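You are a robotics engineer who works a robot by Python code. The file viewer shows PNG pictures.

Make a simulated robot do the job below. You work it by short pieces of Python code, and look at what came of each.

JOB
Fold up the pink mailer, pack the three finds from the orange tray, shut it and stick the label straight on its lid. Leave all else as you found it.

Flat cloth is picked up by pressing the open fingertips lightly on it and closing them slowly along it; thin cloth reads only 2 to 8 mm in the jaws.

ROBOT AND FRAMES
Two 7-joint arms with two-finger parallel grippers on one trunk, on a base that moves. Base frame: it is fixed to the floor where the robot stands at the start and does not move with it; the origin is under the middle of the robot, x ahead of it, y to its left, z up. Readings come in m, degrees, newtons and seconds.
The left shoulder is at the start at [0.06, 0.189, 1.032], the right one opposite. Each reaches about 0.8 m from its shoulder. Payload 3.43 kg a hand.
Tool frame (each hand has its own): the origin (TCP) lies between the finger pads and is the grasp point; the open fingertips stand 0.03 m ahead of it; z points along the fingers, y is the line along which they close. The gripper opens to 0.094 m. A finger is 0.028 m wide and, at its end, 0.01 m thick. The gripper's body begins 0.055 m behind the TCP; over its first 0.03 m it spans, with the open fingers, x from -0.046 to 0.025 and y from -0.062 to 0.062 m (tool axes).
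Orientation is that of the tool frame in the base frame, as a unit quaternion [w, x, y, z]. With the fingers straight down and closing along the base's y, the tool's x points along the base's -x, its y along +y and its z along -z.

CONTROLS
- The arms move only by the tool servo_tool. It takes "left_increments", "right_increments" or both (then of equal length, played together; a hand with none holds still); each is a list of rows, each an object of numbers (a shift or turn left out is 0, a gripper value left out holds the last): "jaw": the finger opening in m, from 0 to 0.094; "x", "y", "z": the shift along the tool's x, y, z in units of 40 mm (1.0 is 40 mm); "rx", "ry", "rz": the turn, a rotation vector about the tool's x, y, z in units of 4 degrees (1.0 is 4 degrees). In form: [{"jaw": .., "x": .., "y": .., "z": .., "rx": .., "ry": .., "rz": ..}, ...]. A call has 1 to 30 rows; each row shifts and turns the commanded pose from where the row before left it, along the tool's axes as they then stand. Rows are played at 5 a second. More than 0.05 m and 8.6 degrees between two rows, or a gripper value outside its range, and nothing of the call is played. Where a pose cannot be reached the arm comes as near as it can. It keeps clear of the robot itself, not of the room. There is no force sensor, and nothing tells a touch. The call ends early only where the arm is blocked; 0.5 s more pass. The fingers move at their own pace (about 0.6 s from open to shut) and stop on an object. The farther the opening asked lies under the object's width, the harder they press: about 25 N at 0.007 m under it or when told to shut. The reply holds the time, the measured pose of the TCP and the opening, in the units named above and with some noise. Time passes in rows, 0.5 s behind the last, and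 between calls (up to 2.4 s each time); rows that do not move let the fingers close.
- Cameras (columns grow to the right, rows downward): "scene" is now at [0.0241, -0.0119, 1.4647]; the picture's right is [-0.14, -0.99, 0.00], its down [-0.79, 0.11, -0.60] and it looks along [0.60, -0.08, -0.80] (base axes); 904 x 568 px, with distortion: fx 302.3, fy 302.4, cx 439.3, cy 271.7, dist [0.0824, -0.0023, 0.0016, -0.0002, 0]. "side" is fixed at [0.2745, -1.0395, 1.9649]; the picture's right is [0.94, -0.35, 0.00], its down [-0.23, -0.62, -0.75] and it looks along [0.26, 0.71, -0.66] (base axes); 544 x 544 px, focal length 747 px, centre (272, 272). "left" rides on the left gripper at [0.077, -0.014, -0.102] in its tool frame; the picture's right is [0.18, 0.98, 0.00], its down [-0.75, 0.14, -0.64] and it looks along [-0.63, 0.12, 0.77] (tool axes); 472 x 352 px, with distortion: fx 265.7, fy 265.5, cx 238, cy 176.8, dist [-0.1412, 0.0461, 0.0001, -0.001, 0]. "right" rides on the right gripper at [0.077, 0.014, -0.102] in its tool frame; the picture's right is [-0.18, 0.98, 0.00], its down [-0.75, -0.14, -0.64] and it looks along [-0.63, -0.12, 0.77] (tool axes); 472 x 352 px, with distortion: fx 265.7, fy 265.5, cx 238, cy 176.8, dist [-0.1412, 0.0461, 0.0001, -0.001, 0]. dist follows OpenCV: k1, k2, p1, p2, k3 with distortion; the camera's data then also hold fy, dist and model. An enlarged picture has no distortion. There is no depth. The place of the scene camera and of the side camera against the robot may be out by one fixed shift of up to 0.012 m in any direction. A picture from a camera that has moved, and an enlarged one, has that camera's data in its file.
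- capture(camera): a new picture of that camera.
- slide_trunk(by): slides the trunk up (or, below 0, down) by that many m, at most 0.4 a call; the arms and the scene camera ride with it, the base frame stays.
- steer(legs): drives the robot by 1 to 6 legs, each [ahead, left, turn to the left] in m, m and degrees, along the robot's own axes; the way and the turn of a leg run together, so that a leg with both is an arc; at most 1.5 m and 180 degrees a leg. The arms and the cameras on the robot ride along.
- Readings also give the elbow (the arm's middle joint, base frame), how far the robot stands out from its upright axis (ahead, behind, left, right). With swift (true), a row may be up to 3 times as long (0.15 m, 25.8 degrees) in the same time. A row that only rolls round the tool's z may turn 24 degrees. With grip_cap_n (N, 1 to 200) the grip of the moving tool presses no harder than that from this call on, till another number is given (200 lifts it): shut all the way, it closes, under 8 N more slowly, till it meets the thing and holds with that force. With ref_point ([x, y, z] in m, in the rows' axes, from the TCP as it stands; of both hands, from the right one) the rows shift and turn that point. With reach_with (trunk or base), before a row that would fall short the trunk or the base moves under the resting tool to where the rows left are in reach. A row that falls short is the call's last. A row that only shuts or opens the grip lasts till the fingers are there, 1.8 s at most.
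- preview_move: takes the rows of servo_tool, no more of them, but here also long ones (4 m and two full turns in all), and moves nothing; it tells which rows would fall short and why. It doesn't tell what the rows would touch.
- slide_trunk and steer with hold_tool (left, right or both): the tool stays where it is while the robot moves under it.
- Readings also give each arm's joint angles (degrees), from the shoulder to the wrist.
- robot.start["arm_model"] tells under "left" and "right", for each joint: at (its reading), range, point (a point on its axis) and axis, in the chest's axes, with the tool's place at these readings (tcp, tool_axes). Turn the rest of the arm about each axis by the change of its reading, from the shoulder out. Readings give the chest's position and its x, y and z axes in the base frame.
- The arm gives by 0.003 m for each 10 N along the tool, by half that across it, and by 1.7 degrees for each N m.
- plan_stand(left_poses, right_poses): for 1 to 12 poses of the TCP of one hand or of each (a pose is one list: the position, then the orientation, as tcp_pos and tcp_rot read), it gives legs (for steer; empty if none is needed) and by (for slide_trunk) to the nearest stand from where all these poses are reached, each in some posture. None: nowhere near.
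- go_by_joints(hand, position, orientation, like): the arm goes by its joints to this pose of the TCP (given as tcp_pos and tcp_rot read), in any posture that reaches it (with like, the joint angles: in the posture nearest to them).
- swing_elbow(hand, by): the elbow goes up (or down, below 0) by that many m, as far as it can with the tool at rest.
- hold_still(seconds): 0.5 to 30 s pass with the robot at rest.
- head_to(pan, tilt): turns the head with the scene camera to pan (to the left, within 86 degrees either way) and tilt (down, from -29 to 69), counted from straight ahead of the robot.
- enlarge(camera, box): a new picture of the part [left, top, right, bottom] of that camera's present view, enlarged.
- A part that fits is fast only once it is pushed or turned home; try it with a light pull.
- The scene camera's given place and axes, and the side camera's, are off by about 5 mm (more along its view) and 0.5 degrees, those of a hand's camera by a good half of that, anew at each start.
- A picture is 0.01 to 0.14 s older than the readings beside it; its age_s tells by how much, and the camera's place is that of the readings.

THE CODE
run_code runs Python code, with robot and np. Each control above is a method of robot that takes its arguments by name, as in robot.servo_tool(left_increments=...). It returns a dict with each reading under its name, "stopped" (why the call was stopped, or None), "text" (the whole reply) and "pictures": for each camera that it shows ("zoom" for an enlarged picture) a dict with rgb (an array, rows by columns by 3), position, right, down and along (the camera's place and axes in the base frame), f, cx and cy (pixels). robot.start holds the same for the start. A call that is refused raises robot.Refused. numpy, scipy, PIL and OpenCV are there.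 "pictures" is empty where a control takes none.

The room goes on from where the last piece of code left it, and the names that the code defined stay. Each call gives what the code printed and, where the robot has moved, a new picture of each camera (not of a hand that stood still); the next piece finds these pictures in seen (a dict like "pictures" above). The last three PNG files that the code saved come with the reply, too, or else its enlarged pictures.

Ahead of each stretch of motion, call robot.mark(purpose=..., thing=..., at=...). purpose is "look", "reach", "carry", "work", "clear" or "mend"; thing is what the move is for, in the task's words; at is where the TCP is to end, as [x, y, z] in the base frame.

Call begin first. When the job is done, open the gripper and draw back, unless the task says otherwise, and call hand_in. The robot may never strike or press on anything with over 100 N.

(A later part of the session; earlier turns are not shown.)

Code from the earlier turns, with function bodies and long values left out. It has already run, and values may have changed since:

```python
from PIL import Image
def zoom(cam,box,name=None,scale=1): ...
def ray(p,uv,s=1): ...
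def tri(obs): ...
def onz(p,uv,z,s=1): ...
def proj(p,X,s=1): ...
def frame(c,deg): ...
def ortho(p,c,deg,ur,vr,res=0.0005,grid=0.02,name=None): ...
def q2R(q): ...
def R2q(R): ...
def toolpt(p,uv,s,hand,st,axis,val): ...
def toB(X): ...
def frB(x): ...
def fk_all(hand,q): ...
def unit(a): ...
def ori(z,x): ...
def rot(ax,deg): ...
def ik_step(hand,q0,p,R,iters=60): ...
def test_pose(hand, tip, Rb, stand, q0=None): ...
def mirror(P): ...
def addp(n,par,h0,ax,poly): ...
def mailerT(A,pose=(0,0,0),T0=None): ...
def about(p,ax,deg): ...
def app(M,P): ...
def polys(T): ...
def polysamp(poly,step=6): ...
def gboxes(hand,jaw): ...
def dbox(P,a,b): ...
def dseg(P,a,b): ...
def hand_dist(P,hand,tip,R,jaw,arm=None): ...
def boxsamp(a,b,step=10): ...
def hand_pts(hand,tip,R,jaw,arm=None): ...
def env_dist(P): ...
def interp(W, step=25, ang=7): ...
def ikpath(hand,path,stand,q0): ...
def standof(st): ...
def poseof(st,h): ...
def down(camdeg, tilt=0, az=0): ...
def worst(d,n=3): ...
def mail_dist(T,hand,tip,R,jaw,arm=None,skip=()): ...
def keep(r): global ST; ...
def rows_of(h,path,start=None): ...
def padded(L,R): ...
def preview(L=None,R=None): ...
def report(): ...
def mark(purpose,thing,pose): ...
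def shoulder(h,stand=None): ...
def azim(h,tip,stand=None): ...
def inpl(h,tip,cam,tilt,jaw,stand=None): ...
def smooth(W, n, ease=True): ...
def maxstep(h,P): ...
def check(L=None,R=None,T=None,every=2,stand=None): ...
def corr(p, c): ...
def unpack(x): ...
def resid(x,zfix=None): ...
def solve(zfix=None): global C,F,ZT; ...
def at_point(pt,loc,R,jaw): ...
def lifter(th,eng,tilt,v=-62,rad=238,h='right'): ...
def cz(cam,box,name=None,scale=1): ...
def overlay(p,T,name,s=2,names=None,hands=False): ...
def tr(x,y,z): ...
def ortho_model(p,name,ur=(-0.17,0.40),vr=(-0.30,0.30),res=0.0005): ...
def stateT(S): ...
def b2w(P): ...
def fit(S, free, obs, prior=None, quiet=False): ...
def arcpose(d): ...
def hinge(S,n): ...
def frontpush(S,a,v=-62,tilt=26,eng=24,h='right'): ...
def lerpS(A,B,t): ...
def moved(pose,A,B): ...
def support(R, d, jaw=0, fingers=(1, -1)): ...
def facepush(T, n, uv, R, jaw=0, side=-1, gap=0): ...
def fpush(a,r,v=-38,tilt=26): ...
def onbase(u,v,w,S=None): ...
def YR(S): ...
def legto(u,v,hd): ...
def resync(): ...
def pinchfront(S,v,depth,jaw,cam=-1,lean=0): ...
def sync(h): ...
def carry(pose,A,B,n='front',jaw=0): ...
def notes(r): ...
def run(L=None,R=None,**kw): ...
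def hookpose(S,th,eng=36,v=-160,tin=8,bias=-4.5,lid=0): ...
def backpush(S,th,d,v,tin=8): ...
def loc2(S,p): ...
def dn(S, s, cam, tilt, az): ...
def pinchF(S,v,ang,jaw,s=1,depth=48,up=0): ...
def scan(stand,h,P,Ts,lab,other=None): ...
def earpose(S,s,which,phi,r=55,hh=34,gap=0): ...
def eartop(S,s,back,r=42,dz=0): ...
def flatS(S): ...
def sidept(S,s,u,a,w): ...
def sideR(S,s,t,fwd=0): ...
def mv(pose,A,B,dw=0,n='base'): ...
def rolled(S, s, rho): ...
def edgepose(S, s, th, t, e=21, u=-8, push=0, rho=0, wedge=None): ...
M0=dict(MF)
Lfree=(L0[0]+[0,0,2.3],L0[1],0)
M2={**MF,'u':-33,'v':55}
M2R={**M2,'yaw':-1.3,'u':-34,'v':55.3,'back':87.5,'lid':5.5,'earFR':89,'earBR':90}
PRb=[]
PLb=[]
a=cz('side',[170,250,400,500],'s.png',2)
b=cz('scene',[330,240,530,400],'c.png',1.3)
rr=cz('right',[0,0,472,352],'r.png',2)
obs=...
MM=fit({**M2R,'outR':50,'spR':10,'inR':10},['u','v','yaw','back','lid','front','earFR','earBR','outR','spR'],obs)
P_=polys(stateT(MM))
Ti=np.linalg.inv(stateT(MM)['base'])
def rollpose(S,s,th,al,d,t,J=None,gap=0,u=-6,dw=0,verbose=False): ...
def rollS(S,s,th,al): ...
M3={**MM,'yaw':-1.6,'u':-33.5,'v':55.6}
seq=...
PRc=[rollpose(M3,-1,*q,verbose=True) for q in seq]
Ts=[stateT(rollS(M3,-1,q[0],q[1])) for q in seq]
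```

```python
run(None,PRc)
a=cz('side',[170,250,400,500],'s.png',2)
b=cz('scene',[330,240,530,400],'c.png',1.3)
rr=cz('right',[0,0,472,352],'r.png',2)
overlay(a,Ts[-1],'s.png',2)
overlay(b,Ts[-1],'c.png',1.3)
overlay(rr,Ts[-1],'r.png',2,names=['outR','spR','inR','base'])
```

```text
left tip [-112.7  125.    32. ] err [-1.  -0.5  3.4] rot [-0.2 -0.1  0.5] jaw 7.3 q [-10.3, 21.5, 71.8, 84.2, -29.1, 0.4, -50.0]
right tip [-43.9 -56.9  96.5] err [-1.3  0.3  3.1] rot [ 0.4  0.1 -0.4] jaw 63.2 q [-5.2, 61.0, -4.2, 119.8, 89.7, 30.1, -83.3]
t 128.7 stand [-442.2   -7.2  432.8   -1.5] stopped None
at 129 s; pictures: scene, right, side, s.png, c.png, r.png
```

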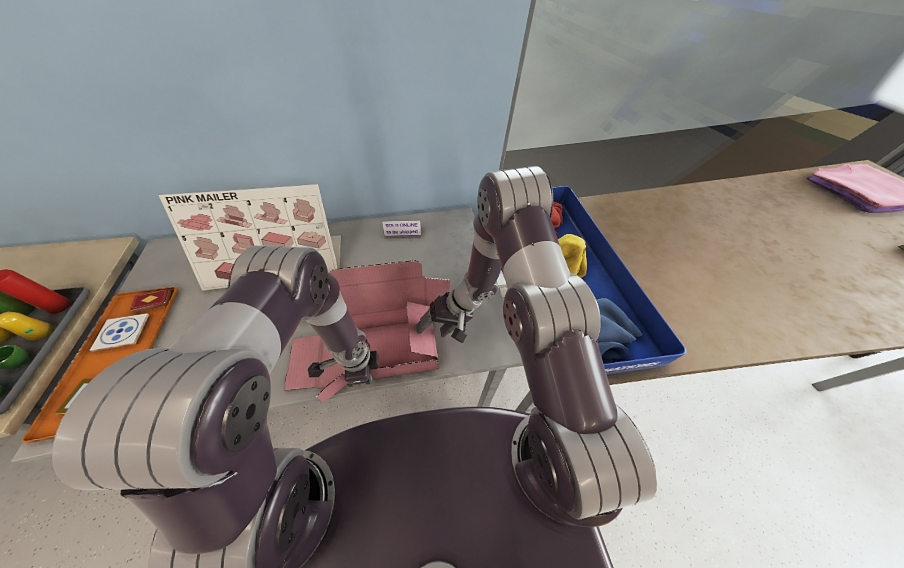

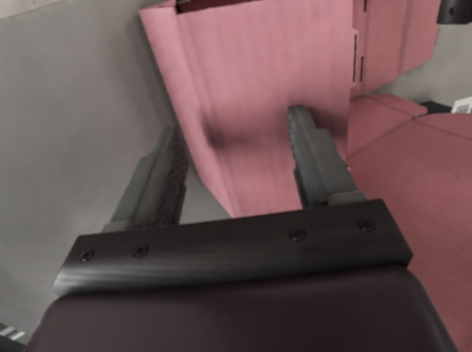

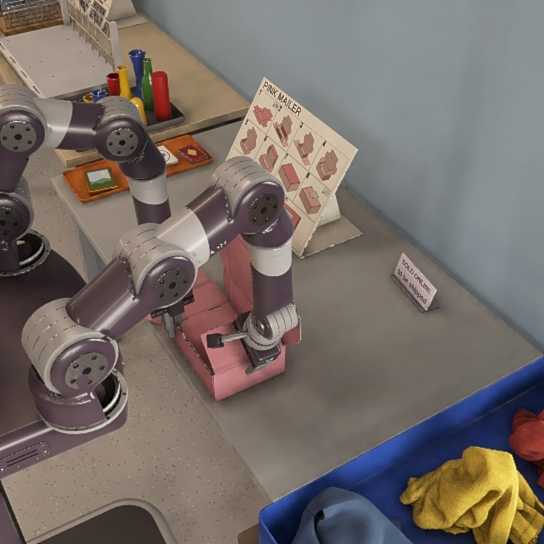

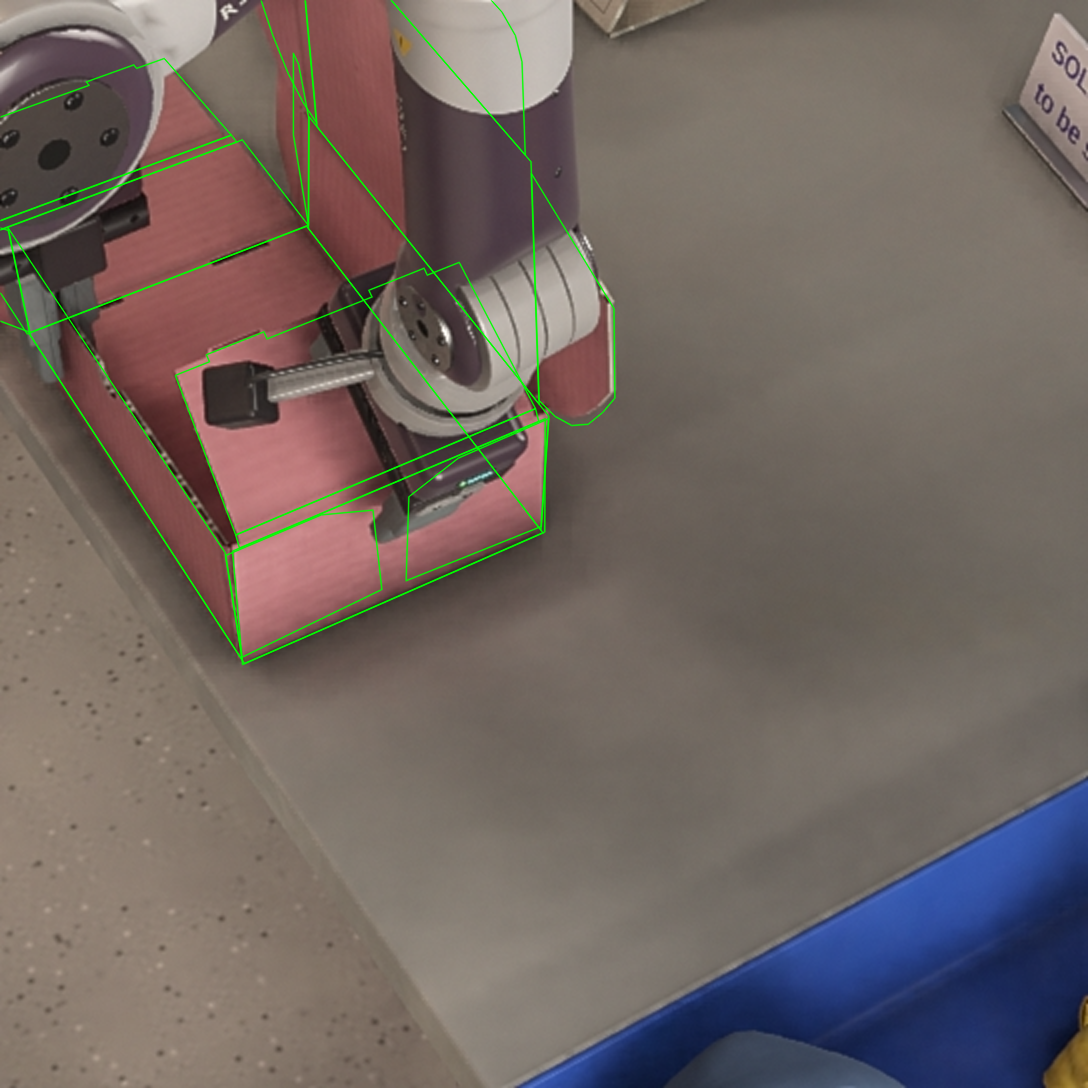

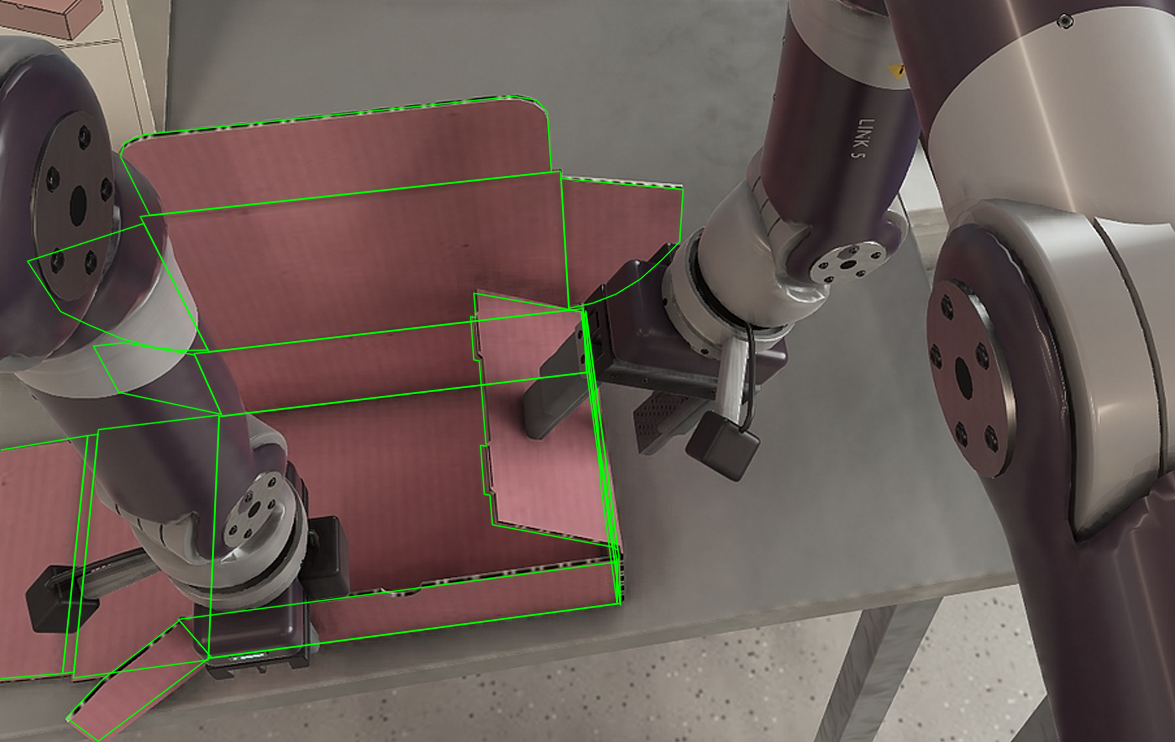

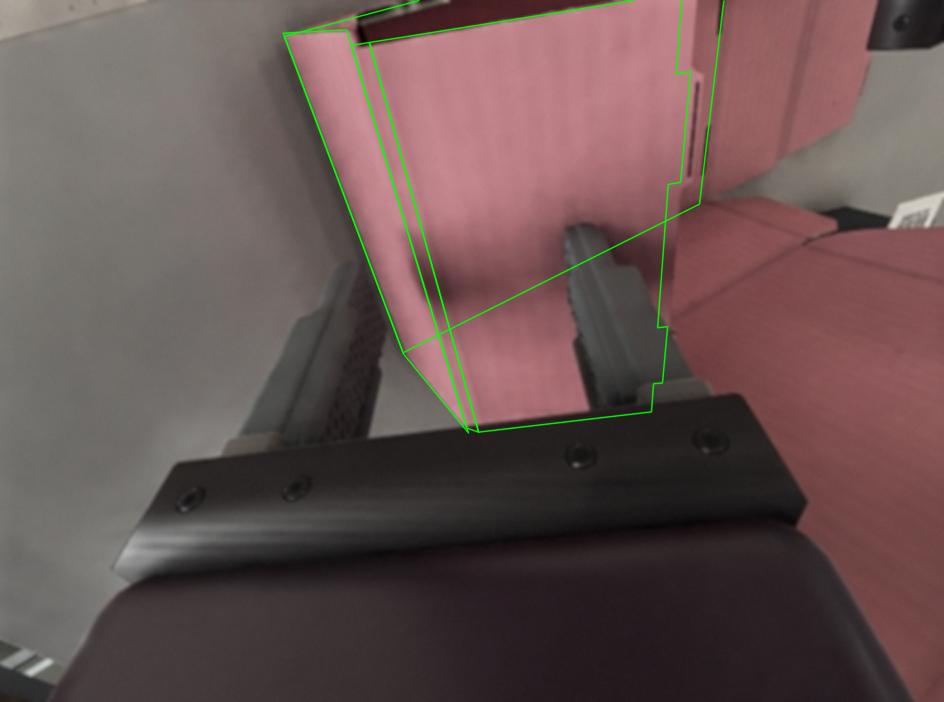

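```python
seq=[(67,49,28,6),(79,51,25,3),(91,53,21,2),(103,55,17,1.5),(115,57,13,1.5),(126,59,9,2),(137,61,6,2),(147,63,3,2.5),(155,65,1,3),(160,66,0,3)]
PRd=[rollpose(M3,-1,90,al,d,t,None,gap=g,verbose=True,dw=-1) for al,d,t,g in seq]
Ts=[stateT(rollS(M3,-1,90,q[0])) for q in seq]
check(None,PRd,Ts,1)
print(robot.preview_move(right_increments=rows_of('right',PRd))['text'])
```

```text
th 90 al 67 c [ 48.5 105.3] J 58.2 outer corner [-7.4 75.6]
th 90 al 79 c [54.9 95.7] J 60.3 outer corner [-4.4 68.1]
th 90 al 91 c [59.2 84.5] J 62.0 outer corner [-3.4 60.6]
th 90 al 103 c [61.1 72.4] J 61.8 outer corner [-2.9 52.8]
th 90 al 115 c [60.3 59.7] J 59.8 outer corner [-2.9 45.1]
th 90 al 126 c [57.3 47.9] J 56.4 outer corner [-3.4 38.3]
th 90 al 137 c [52.  36.7] J 50.6 outer corner [-3.4 30.9]
th 90 al 147 c [45.2 27.2] J 44.2 outer corner [-3.9 24.7]
th 90 al 155 c [38.7 20.1] J 38.1 outer corner [-4.4 19.3]
th 90 al 160 c [34.  16.2] J 33.4 outer corner [-4.4 16.2]
right maxstep (np.float64(10.4), np.float64(4.0))
 0 | L front/F-:-2 base/f-:27 | R [ -8  61  -3 118  91  28 -82] e0 table:70 inR/f+:0 outR/f-:7 | hh bbox:101
 1 | L front/F-:-2 base/f-:27 | R [-10  61  -2 116  92  25 -80] e0 table:63 inR/f+:0 outR/f-:4 | hh bbox:98
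 2 | L front/F-:-2 base/f-:27 | R [-13  62  -1 115  91  20 -77] e0 table:56 inR/f+:-1 outR/f-:4 | hh bbox:94
 3 | L front/F-:-2 base/f-:27 | R [-16  63  -1 113  89  16 -73] e0 table:49 inR/f+:0 outR/f-:4 | hh bbox:94
 4 | L front/F-:-2 base/f-:27 | R [-18  64  -2 112  84  12 -65] e0 table:42 inR/f+:-1 outR/f-:3 | hh bbox:89
 5 | L front/F-:-2 base/f-:27 | R [-20  67  -5 112  73   9 -52] e0 table:36 inR/f+:1 outR/f-:3 | hh bbox:84
 6 | L front/F-:-2 base/f-:27 | R [-22  70  -8 112  57   7 -35] e0 table:29 inR/f+:-1 outR/f-:3 | hh bbox:82
 7 | L front/F-:-2 base/f-:27 | R [-23  72 -10 111  30   6  -6] e0 table:23 inR/f+:0 outR/f-:4 | hh bbox:81
 8 | L front/F-:-2 base/f-:27 | R [-24  73  -9 110   9   6  15] e0 table:18 inR/f+:-0 outR/f-:4 | hh bbox:82
 9 | L front/F-:-2 base/f-:27 | R [-24  72  -7 108   0   6  24] e0 table:15 inR/f+:-1 spR/F-:4 | hh bbox:82
every row is in reach
at 129 s; pictures: scene, side
```

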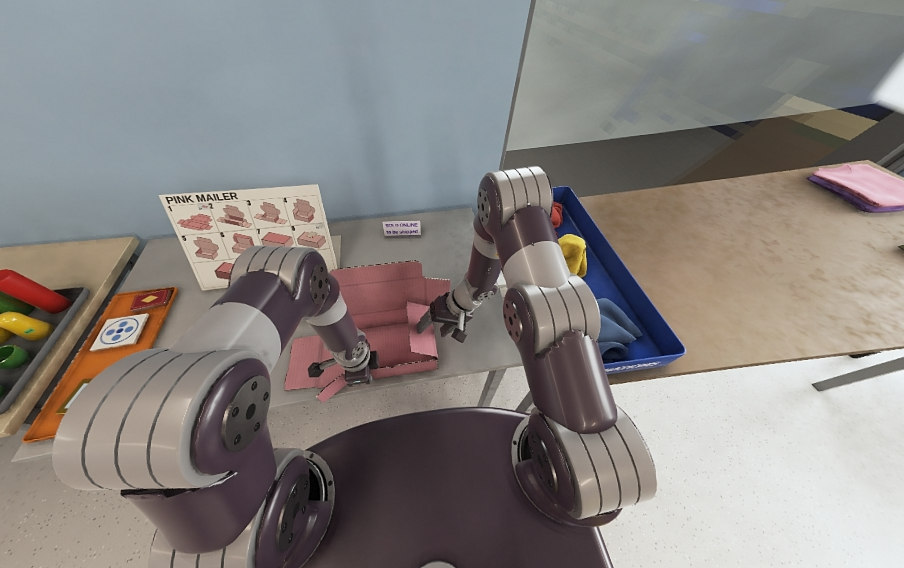

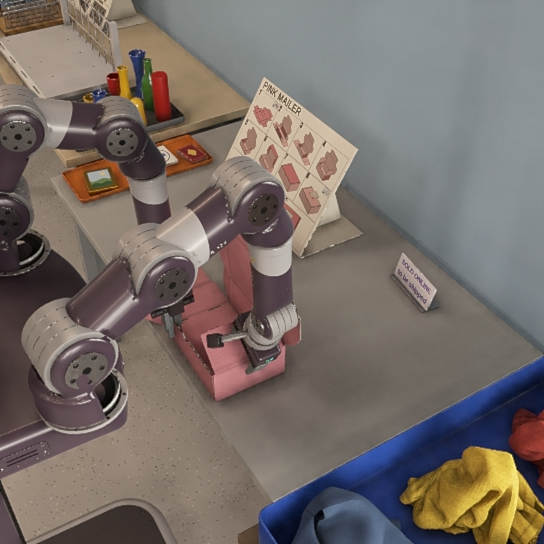

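```python
seq=[(67,49,28,6),(79,51,25,3),(91,53,21,2),(103,55,17,1.5),(114,57,13,1.5),(123,58.5,10,2),(131,60,7.5,2),(138,61.3,5.5,2),(144,62.5,4,2.3),(150,63.7,2.5,2.6),(155,65,1.2,3),(160,66,0,3)]
PRd=[rollpose(M3,-1,90,al,d,t,None,gap=g,dw=-1) for al,d,t,g in seq]
Ts=[stateT(rollS(M3,-1,90,q[0])) for q in seq]
mark('work','right inner wall of the pink mailer',PRd[-1])
run(None,PRd)
a=cz('side',[170,250,400,500],'s.png',2)
b=cz('scene',[330,240,530,400],'c.png',1.3)
rr=cz('right',[0,0,472,352],'r.png',2)
overlay(a,Ts[-1],'s.png',2)
overlay(b,Ts[-1],'c.png',1.3)
```

```text
left tip [-113.2  125.5   31.8] err [-1.5 -0.   3.2] rot [-0.2  0.1  0.5] jaw 7.3 q [-10.4, 21.6, 71.7, 84.2, -29.1, 0.4, -50.0]
right tip [-44.3 -52.4  16.3] err [-1.7  2.5  1.1] rot [ 0.2 -0.3  0.1] jaw 33.4 q [-24.1, 74.4, -11.9, 111.7, 0.2, 5.4, 23.9]
t 131.6 stand [-442.4   -6.1  430.8   -1.5] stopped None
at 132 s; pictures: scene, right, side, r.png, s.png, c.png
```

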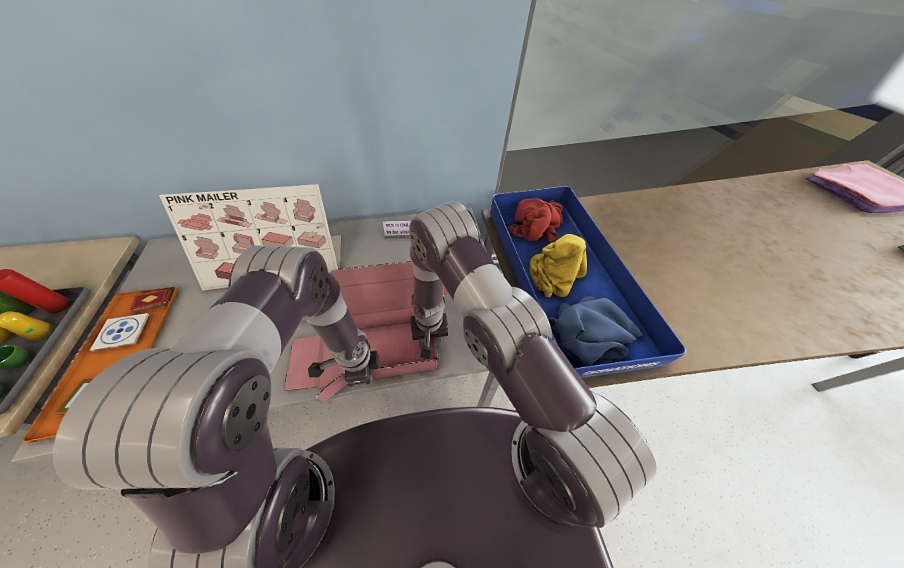

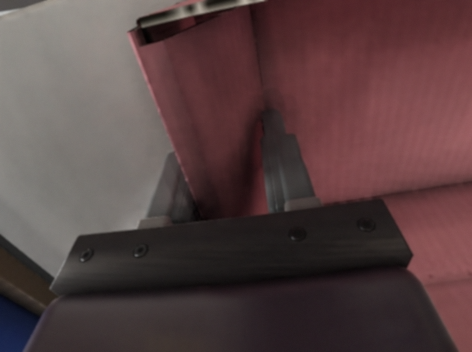

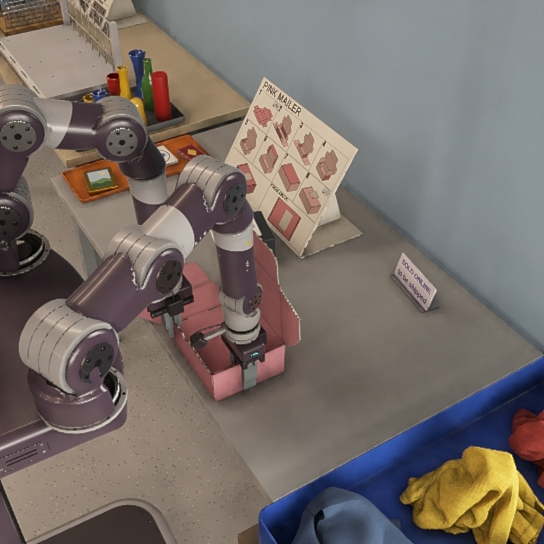

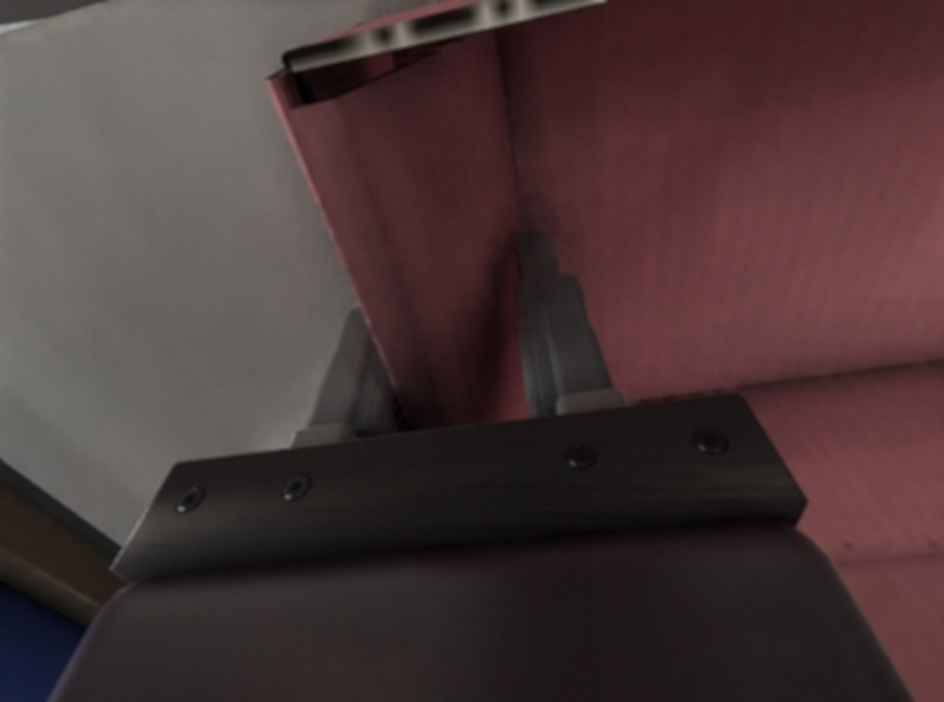

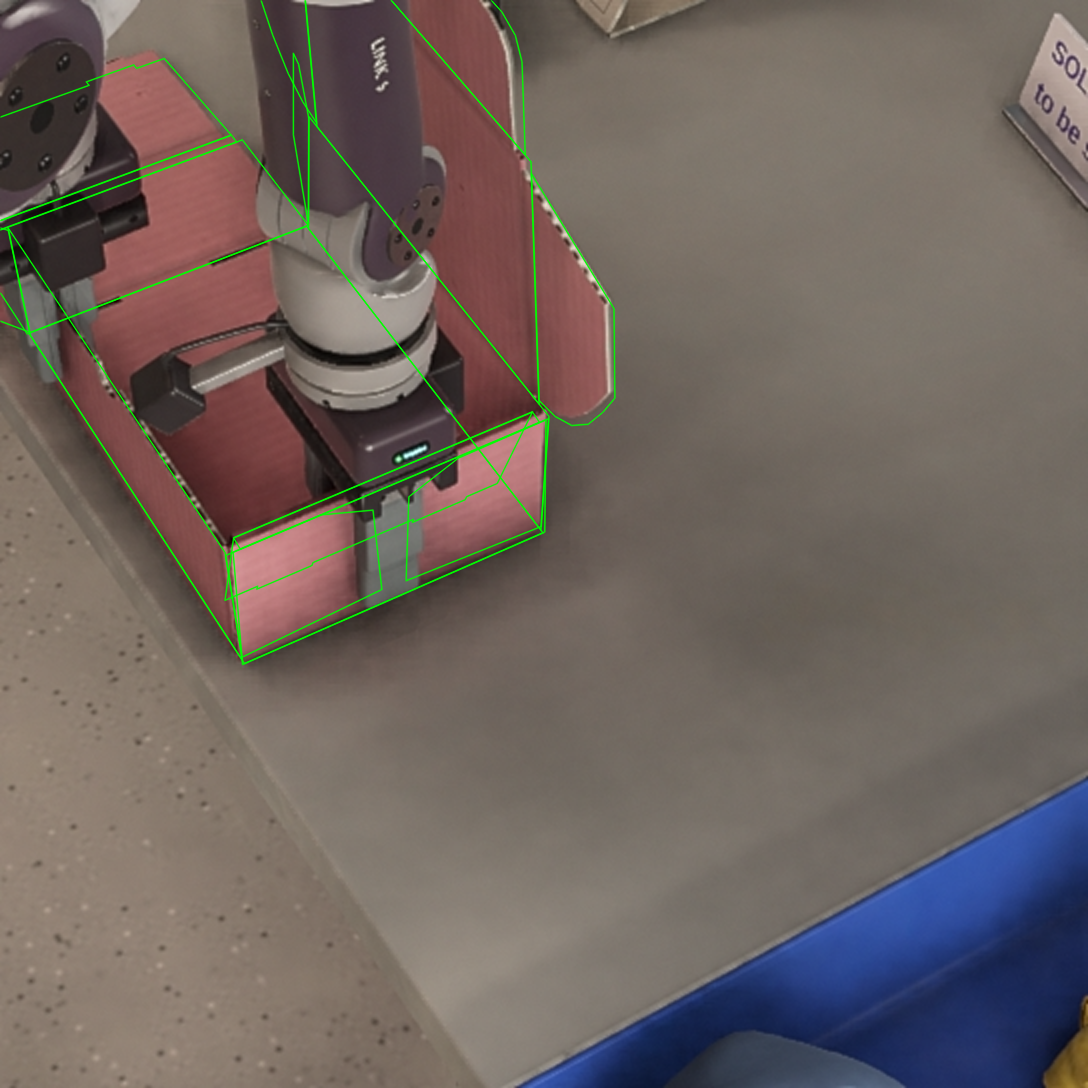

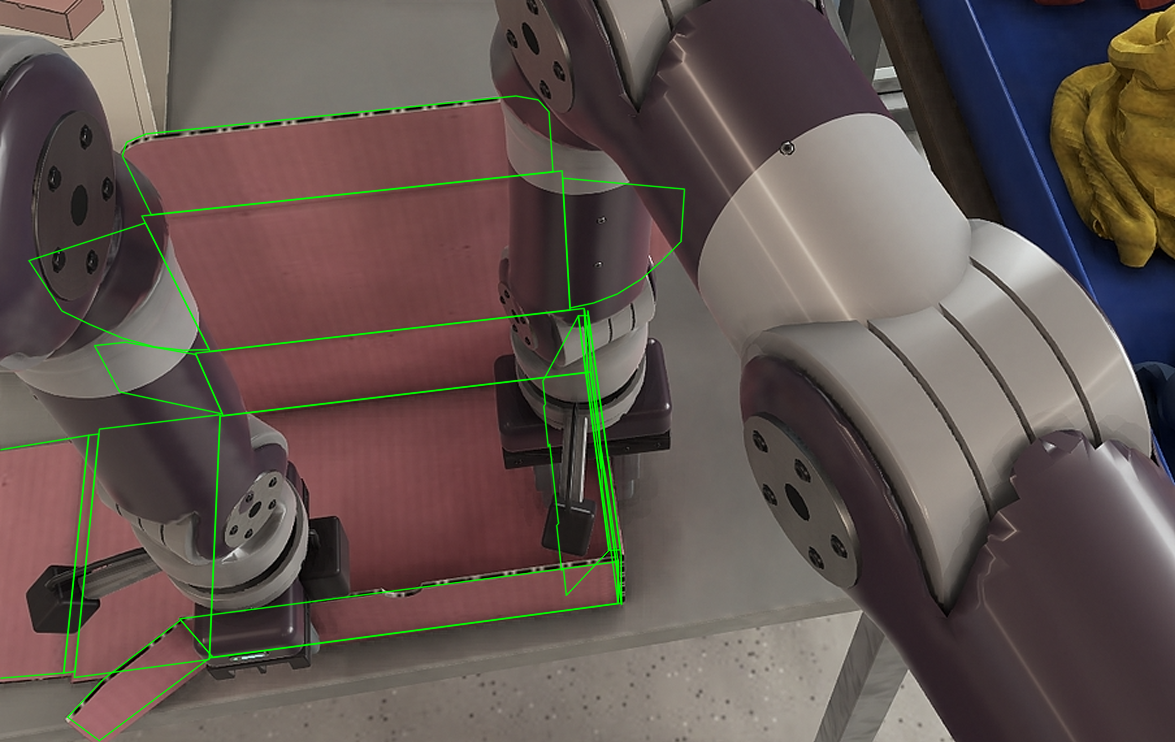

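```python
Rv=sideR(M3,-1,0)
PRe=[(sidept(M3,-1,-6,a_,w_),Rv,J) for a_,w_,J in [(9.0,13.5,27),(6,12.5,21),(3.5,12,15),(2.5,12,8),(2.5,12,0),(2.5,12,0),(2.5,10,0),(2.5,8,0),(2.5,7,0)]]
run(None,PRe)
print(ST['text'][:600])
a=cz('side',[170,290,330,450],'s.png',2)
b=cz('scene',[380,300,470,390],'c.png',1.3)
rr=cz('right',[100,0,372,240],'r.png',2)
```

```text
left tip [-113.1  124.9   31.6] err [-1.5 -0.6  3. ] rot [-0.2 -0.3  0.3] jaw 7.3 q [-10.4, 21.8, 72.0, 83.7, -29.2, 0.4, -50.0]
right tip [-44.1 -63.1  17.3] err [-1.3  1.6 10.3] rot [ 0.4 -0.4  0.3] jaw 13.3 q [-22.5, 74.0, -11.5, 112.3, 1.9, 4.7, 20.5]
t 133.6 stand [-444.4   -5.9  432.6   -1.5] stopped None
clock: 133.6
left_tcp_pos: [0.4643, 0.0854, 0.8416]
left_tcp_rot: [0.014, 0.645, 0.764, 0.014]
left_opening: 0.0073
left_joint angles: [-10.4, 21.8, 72.0, 83.7, -29.2, 0.4, -50.0]
left_elbow: [0.4069, 0.0854, 1.316]
right_tcp_pos: [0.5683, -0.0865, 0.8273]
right_tcp_rot: [0.003, -0.083, 0.997, 0.004]
right_opening: 0.0133
right_joint angles: [-22.5, 74.0, -11.5, 112.3, 1.9, 4.7, 20.5]
right_elbow: [0.521, -0.1194, 1.2996]
right joints allow a turn about the tool's z of: [150.0, -200.0]
trunk travel left (down, up): [-0.784, 0.206]
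robot x, y, heading: [0.1631, -0.1085, 9.2]
stands out: [0.447,
at 134 s; pictures: scene, right, side, s.png, c.png, r.png
```

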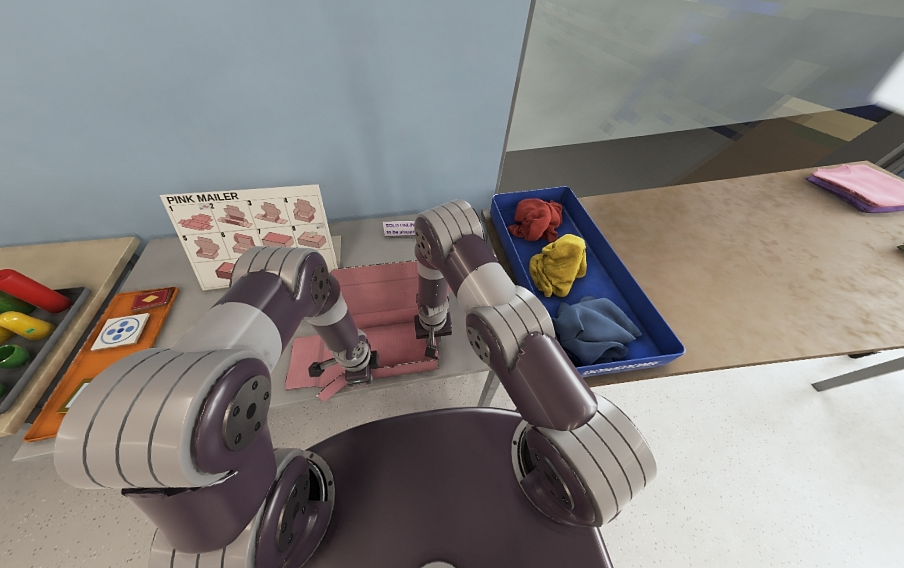

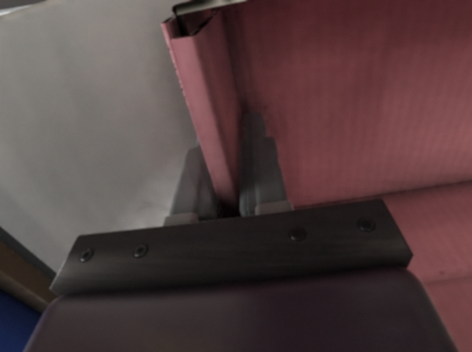

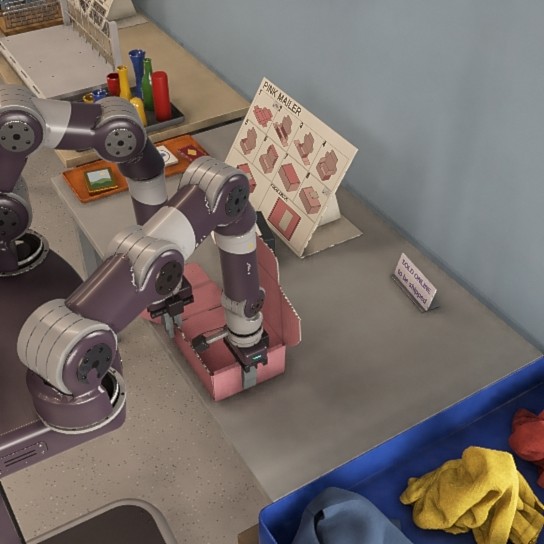

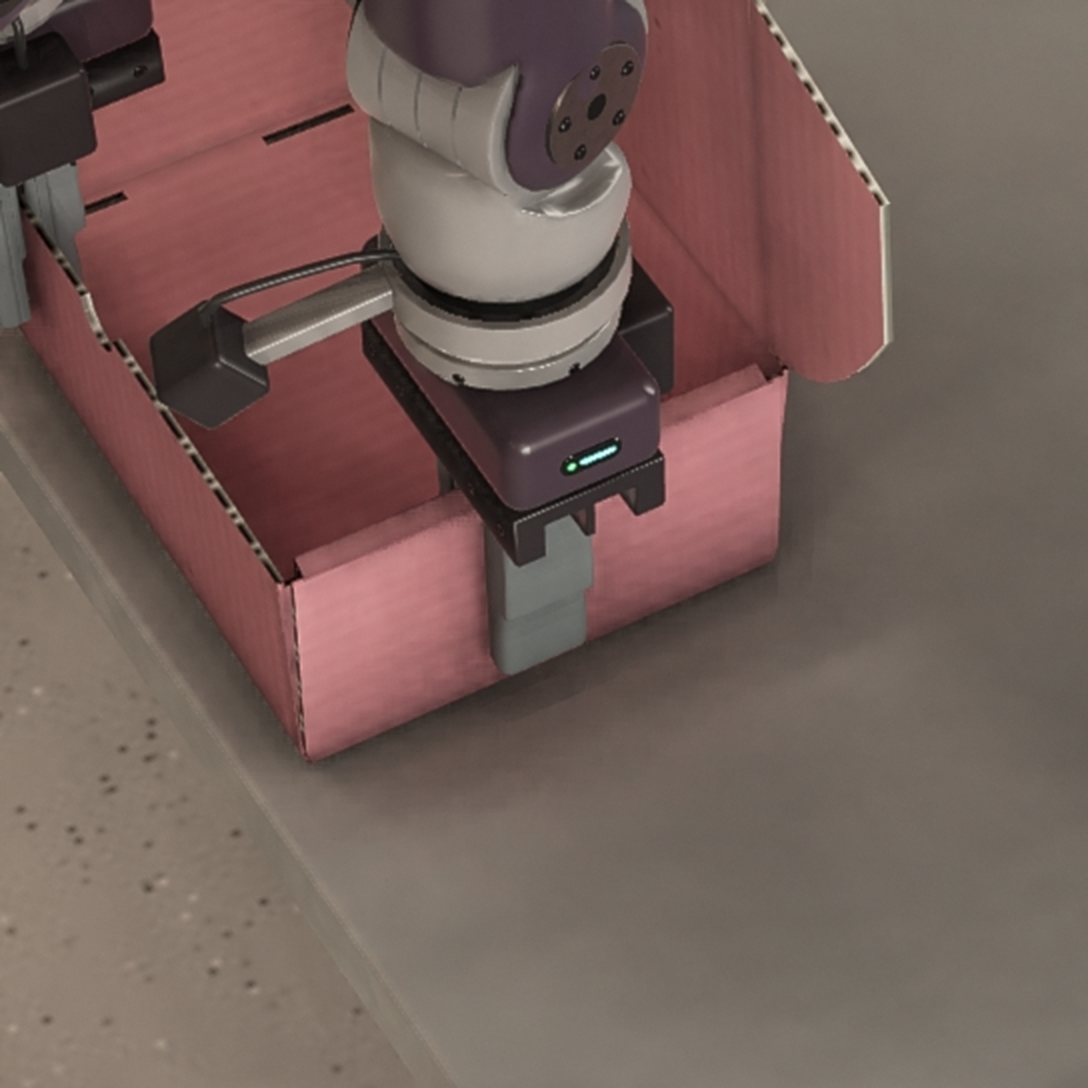

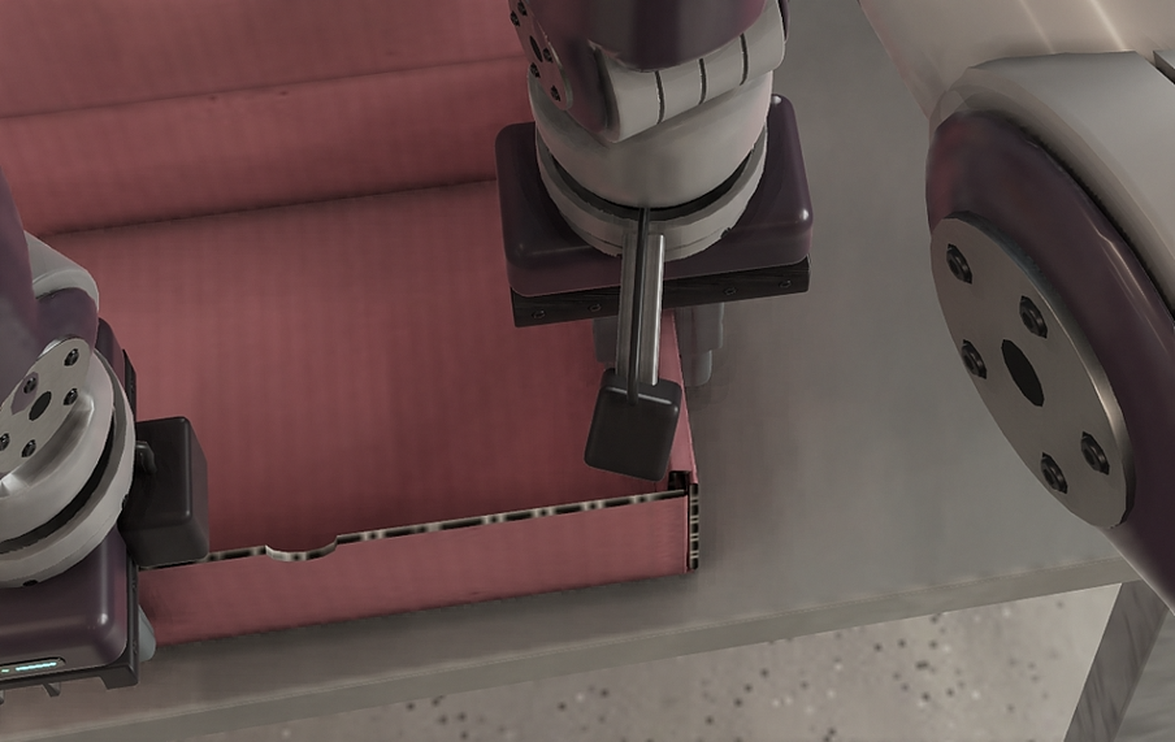

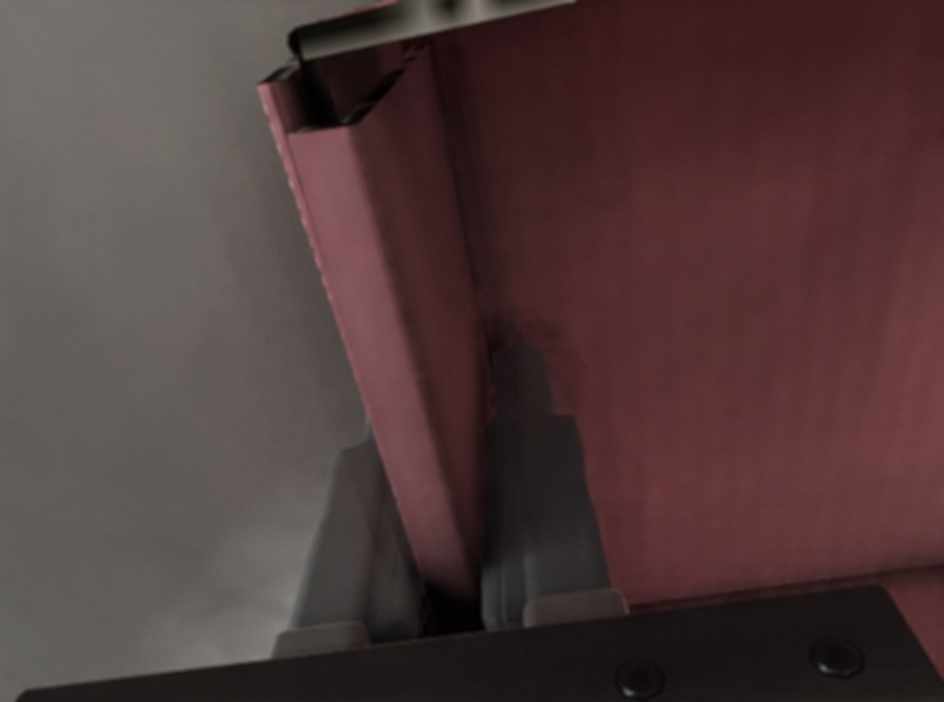

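```python
print(ST['text'][560:])
print([k for k in ST.keys()])
def bright(p,name,g=2.0,scale=2):
    im=np.clip((p['rgb']/255.)**0.8*g*255,0,255).astype(np.uint8)
    Image.fromarray(im).resize((int(im.shape[1]*scale),int(im.shape[0]*scale)),Image.BICUBIC).save(name)
rr=cz('right',[150,0,310,130]); bright(rr,'r.png',2.4,2)
ll=cz('left',[236,150,472,352]); bright(ll,'l.png',1.2,2)
b=cz('scene',[410,335,450,375]); bright(b,'c.png',1.6,1.2)
```

```text
.1631, -0.1085, 9.2]
stands out: [0.447, 0.251, 0.266, 0.274]
chest position: [0.1646, -0.1051, 1.2126]
chest axes: [[0.9869, 0.1611, 0.0008], [-0.1611, 0.9869, -0.0004], [-0.0009, 0.0002, 1.0]]
head pan, tilt: [-8.0, 52.7]
['stopped', 'text', 'clock', 'left_tcp_pos', 'left_tcp_rot', 'left_opening', 'left_joint angles', 'left_elbow', 'right_tcp_pos', 'right_tcp_rot', 'right_opening', 'right_joint angles', 'right_elbow', "right joints allow a turn about the tool's z of", 'trunk travel left (down, up)', 'robot x, y, heading', 'stands out', 'chest position', 'chest axes', 'head pan, tilt', 'pictures']
at 134 s; pictures: r.png, l.png, c.png
```

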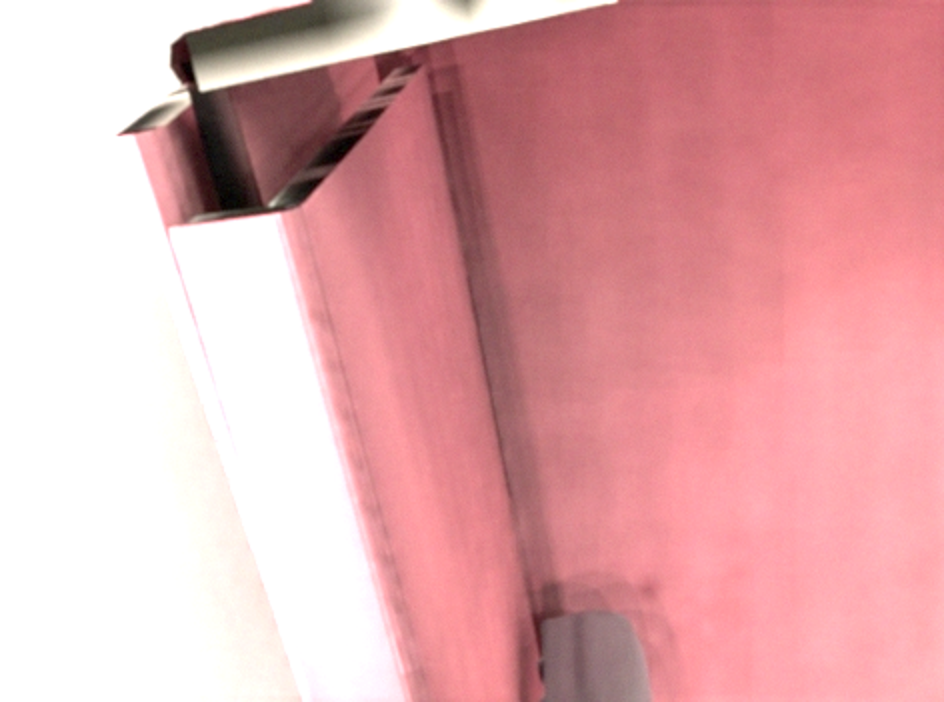

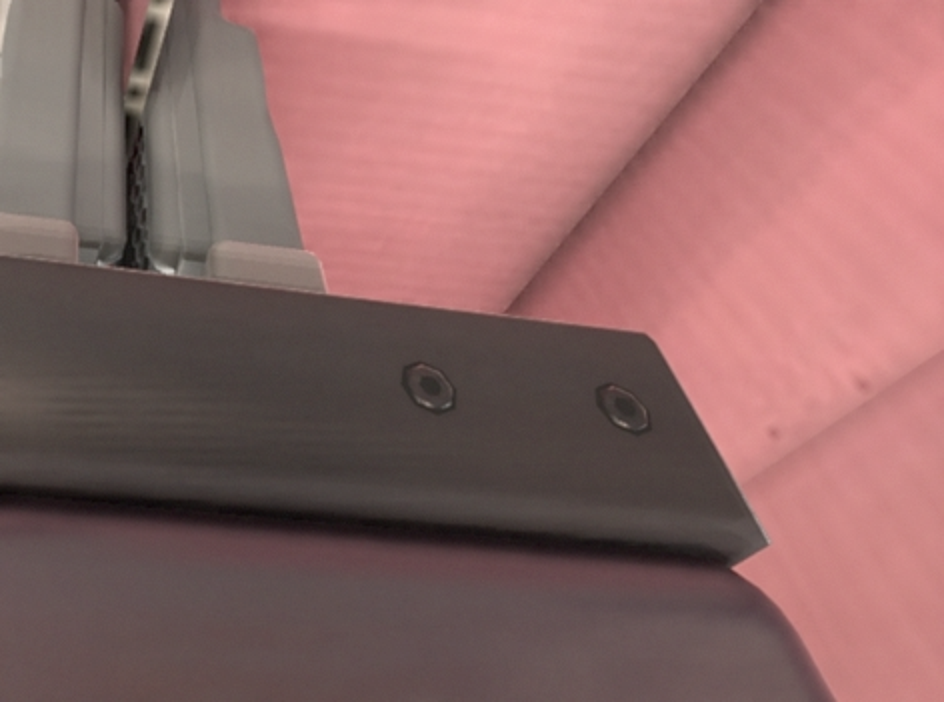

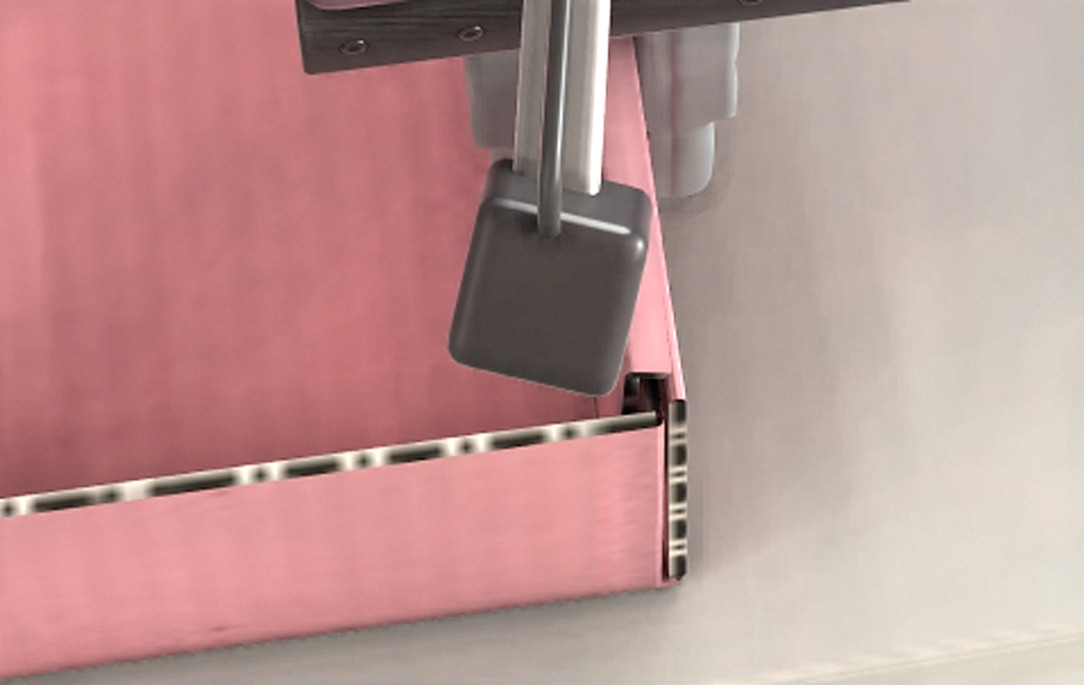

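```python
PRf=[(sidept(M3,-1,-6,a_,w_),Rv,J) for a_,w_,J in [(2.8,12,0),(3,16.5,14),(3,17,36)]]
run(None,PRf)
rr=cz('right',[100,0,372,240]); bright(rr,'r.png',1.8,2)
a=cz('side',[170,290,330,450],'s.png',2)
b=cz('scene',[380,300,470,390],'c.png',1.3)
```

```text
left tip [-114.4  125.    31.5] err [-2.7 -0.5  2.9] rot [-0.1 -0.   0.3] jaw 7.3 q [-10.4, 21.6, 71.9, 84.0, -29.2, 0.4, -50.0]
right tip [-42.3 -65.2  18.4] err [ 0.6 -1.   1.4] rot [ 0.1 -0.  -0. ] jaw 36.3 q [-22.4, 73.7, -11.4, 112.2, 1.2, 5.4, 21.3]
t 135.3 stand [-443.    -6.1  431.7   -1.5] stopped None
at 135 s; pictures: scene, right, side, r.png, s.png, c.png
```

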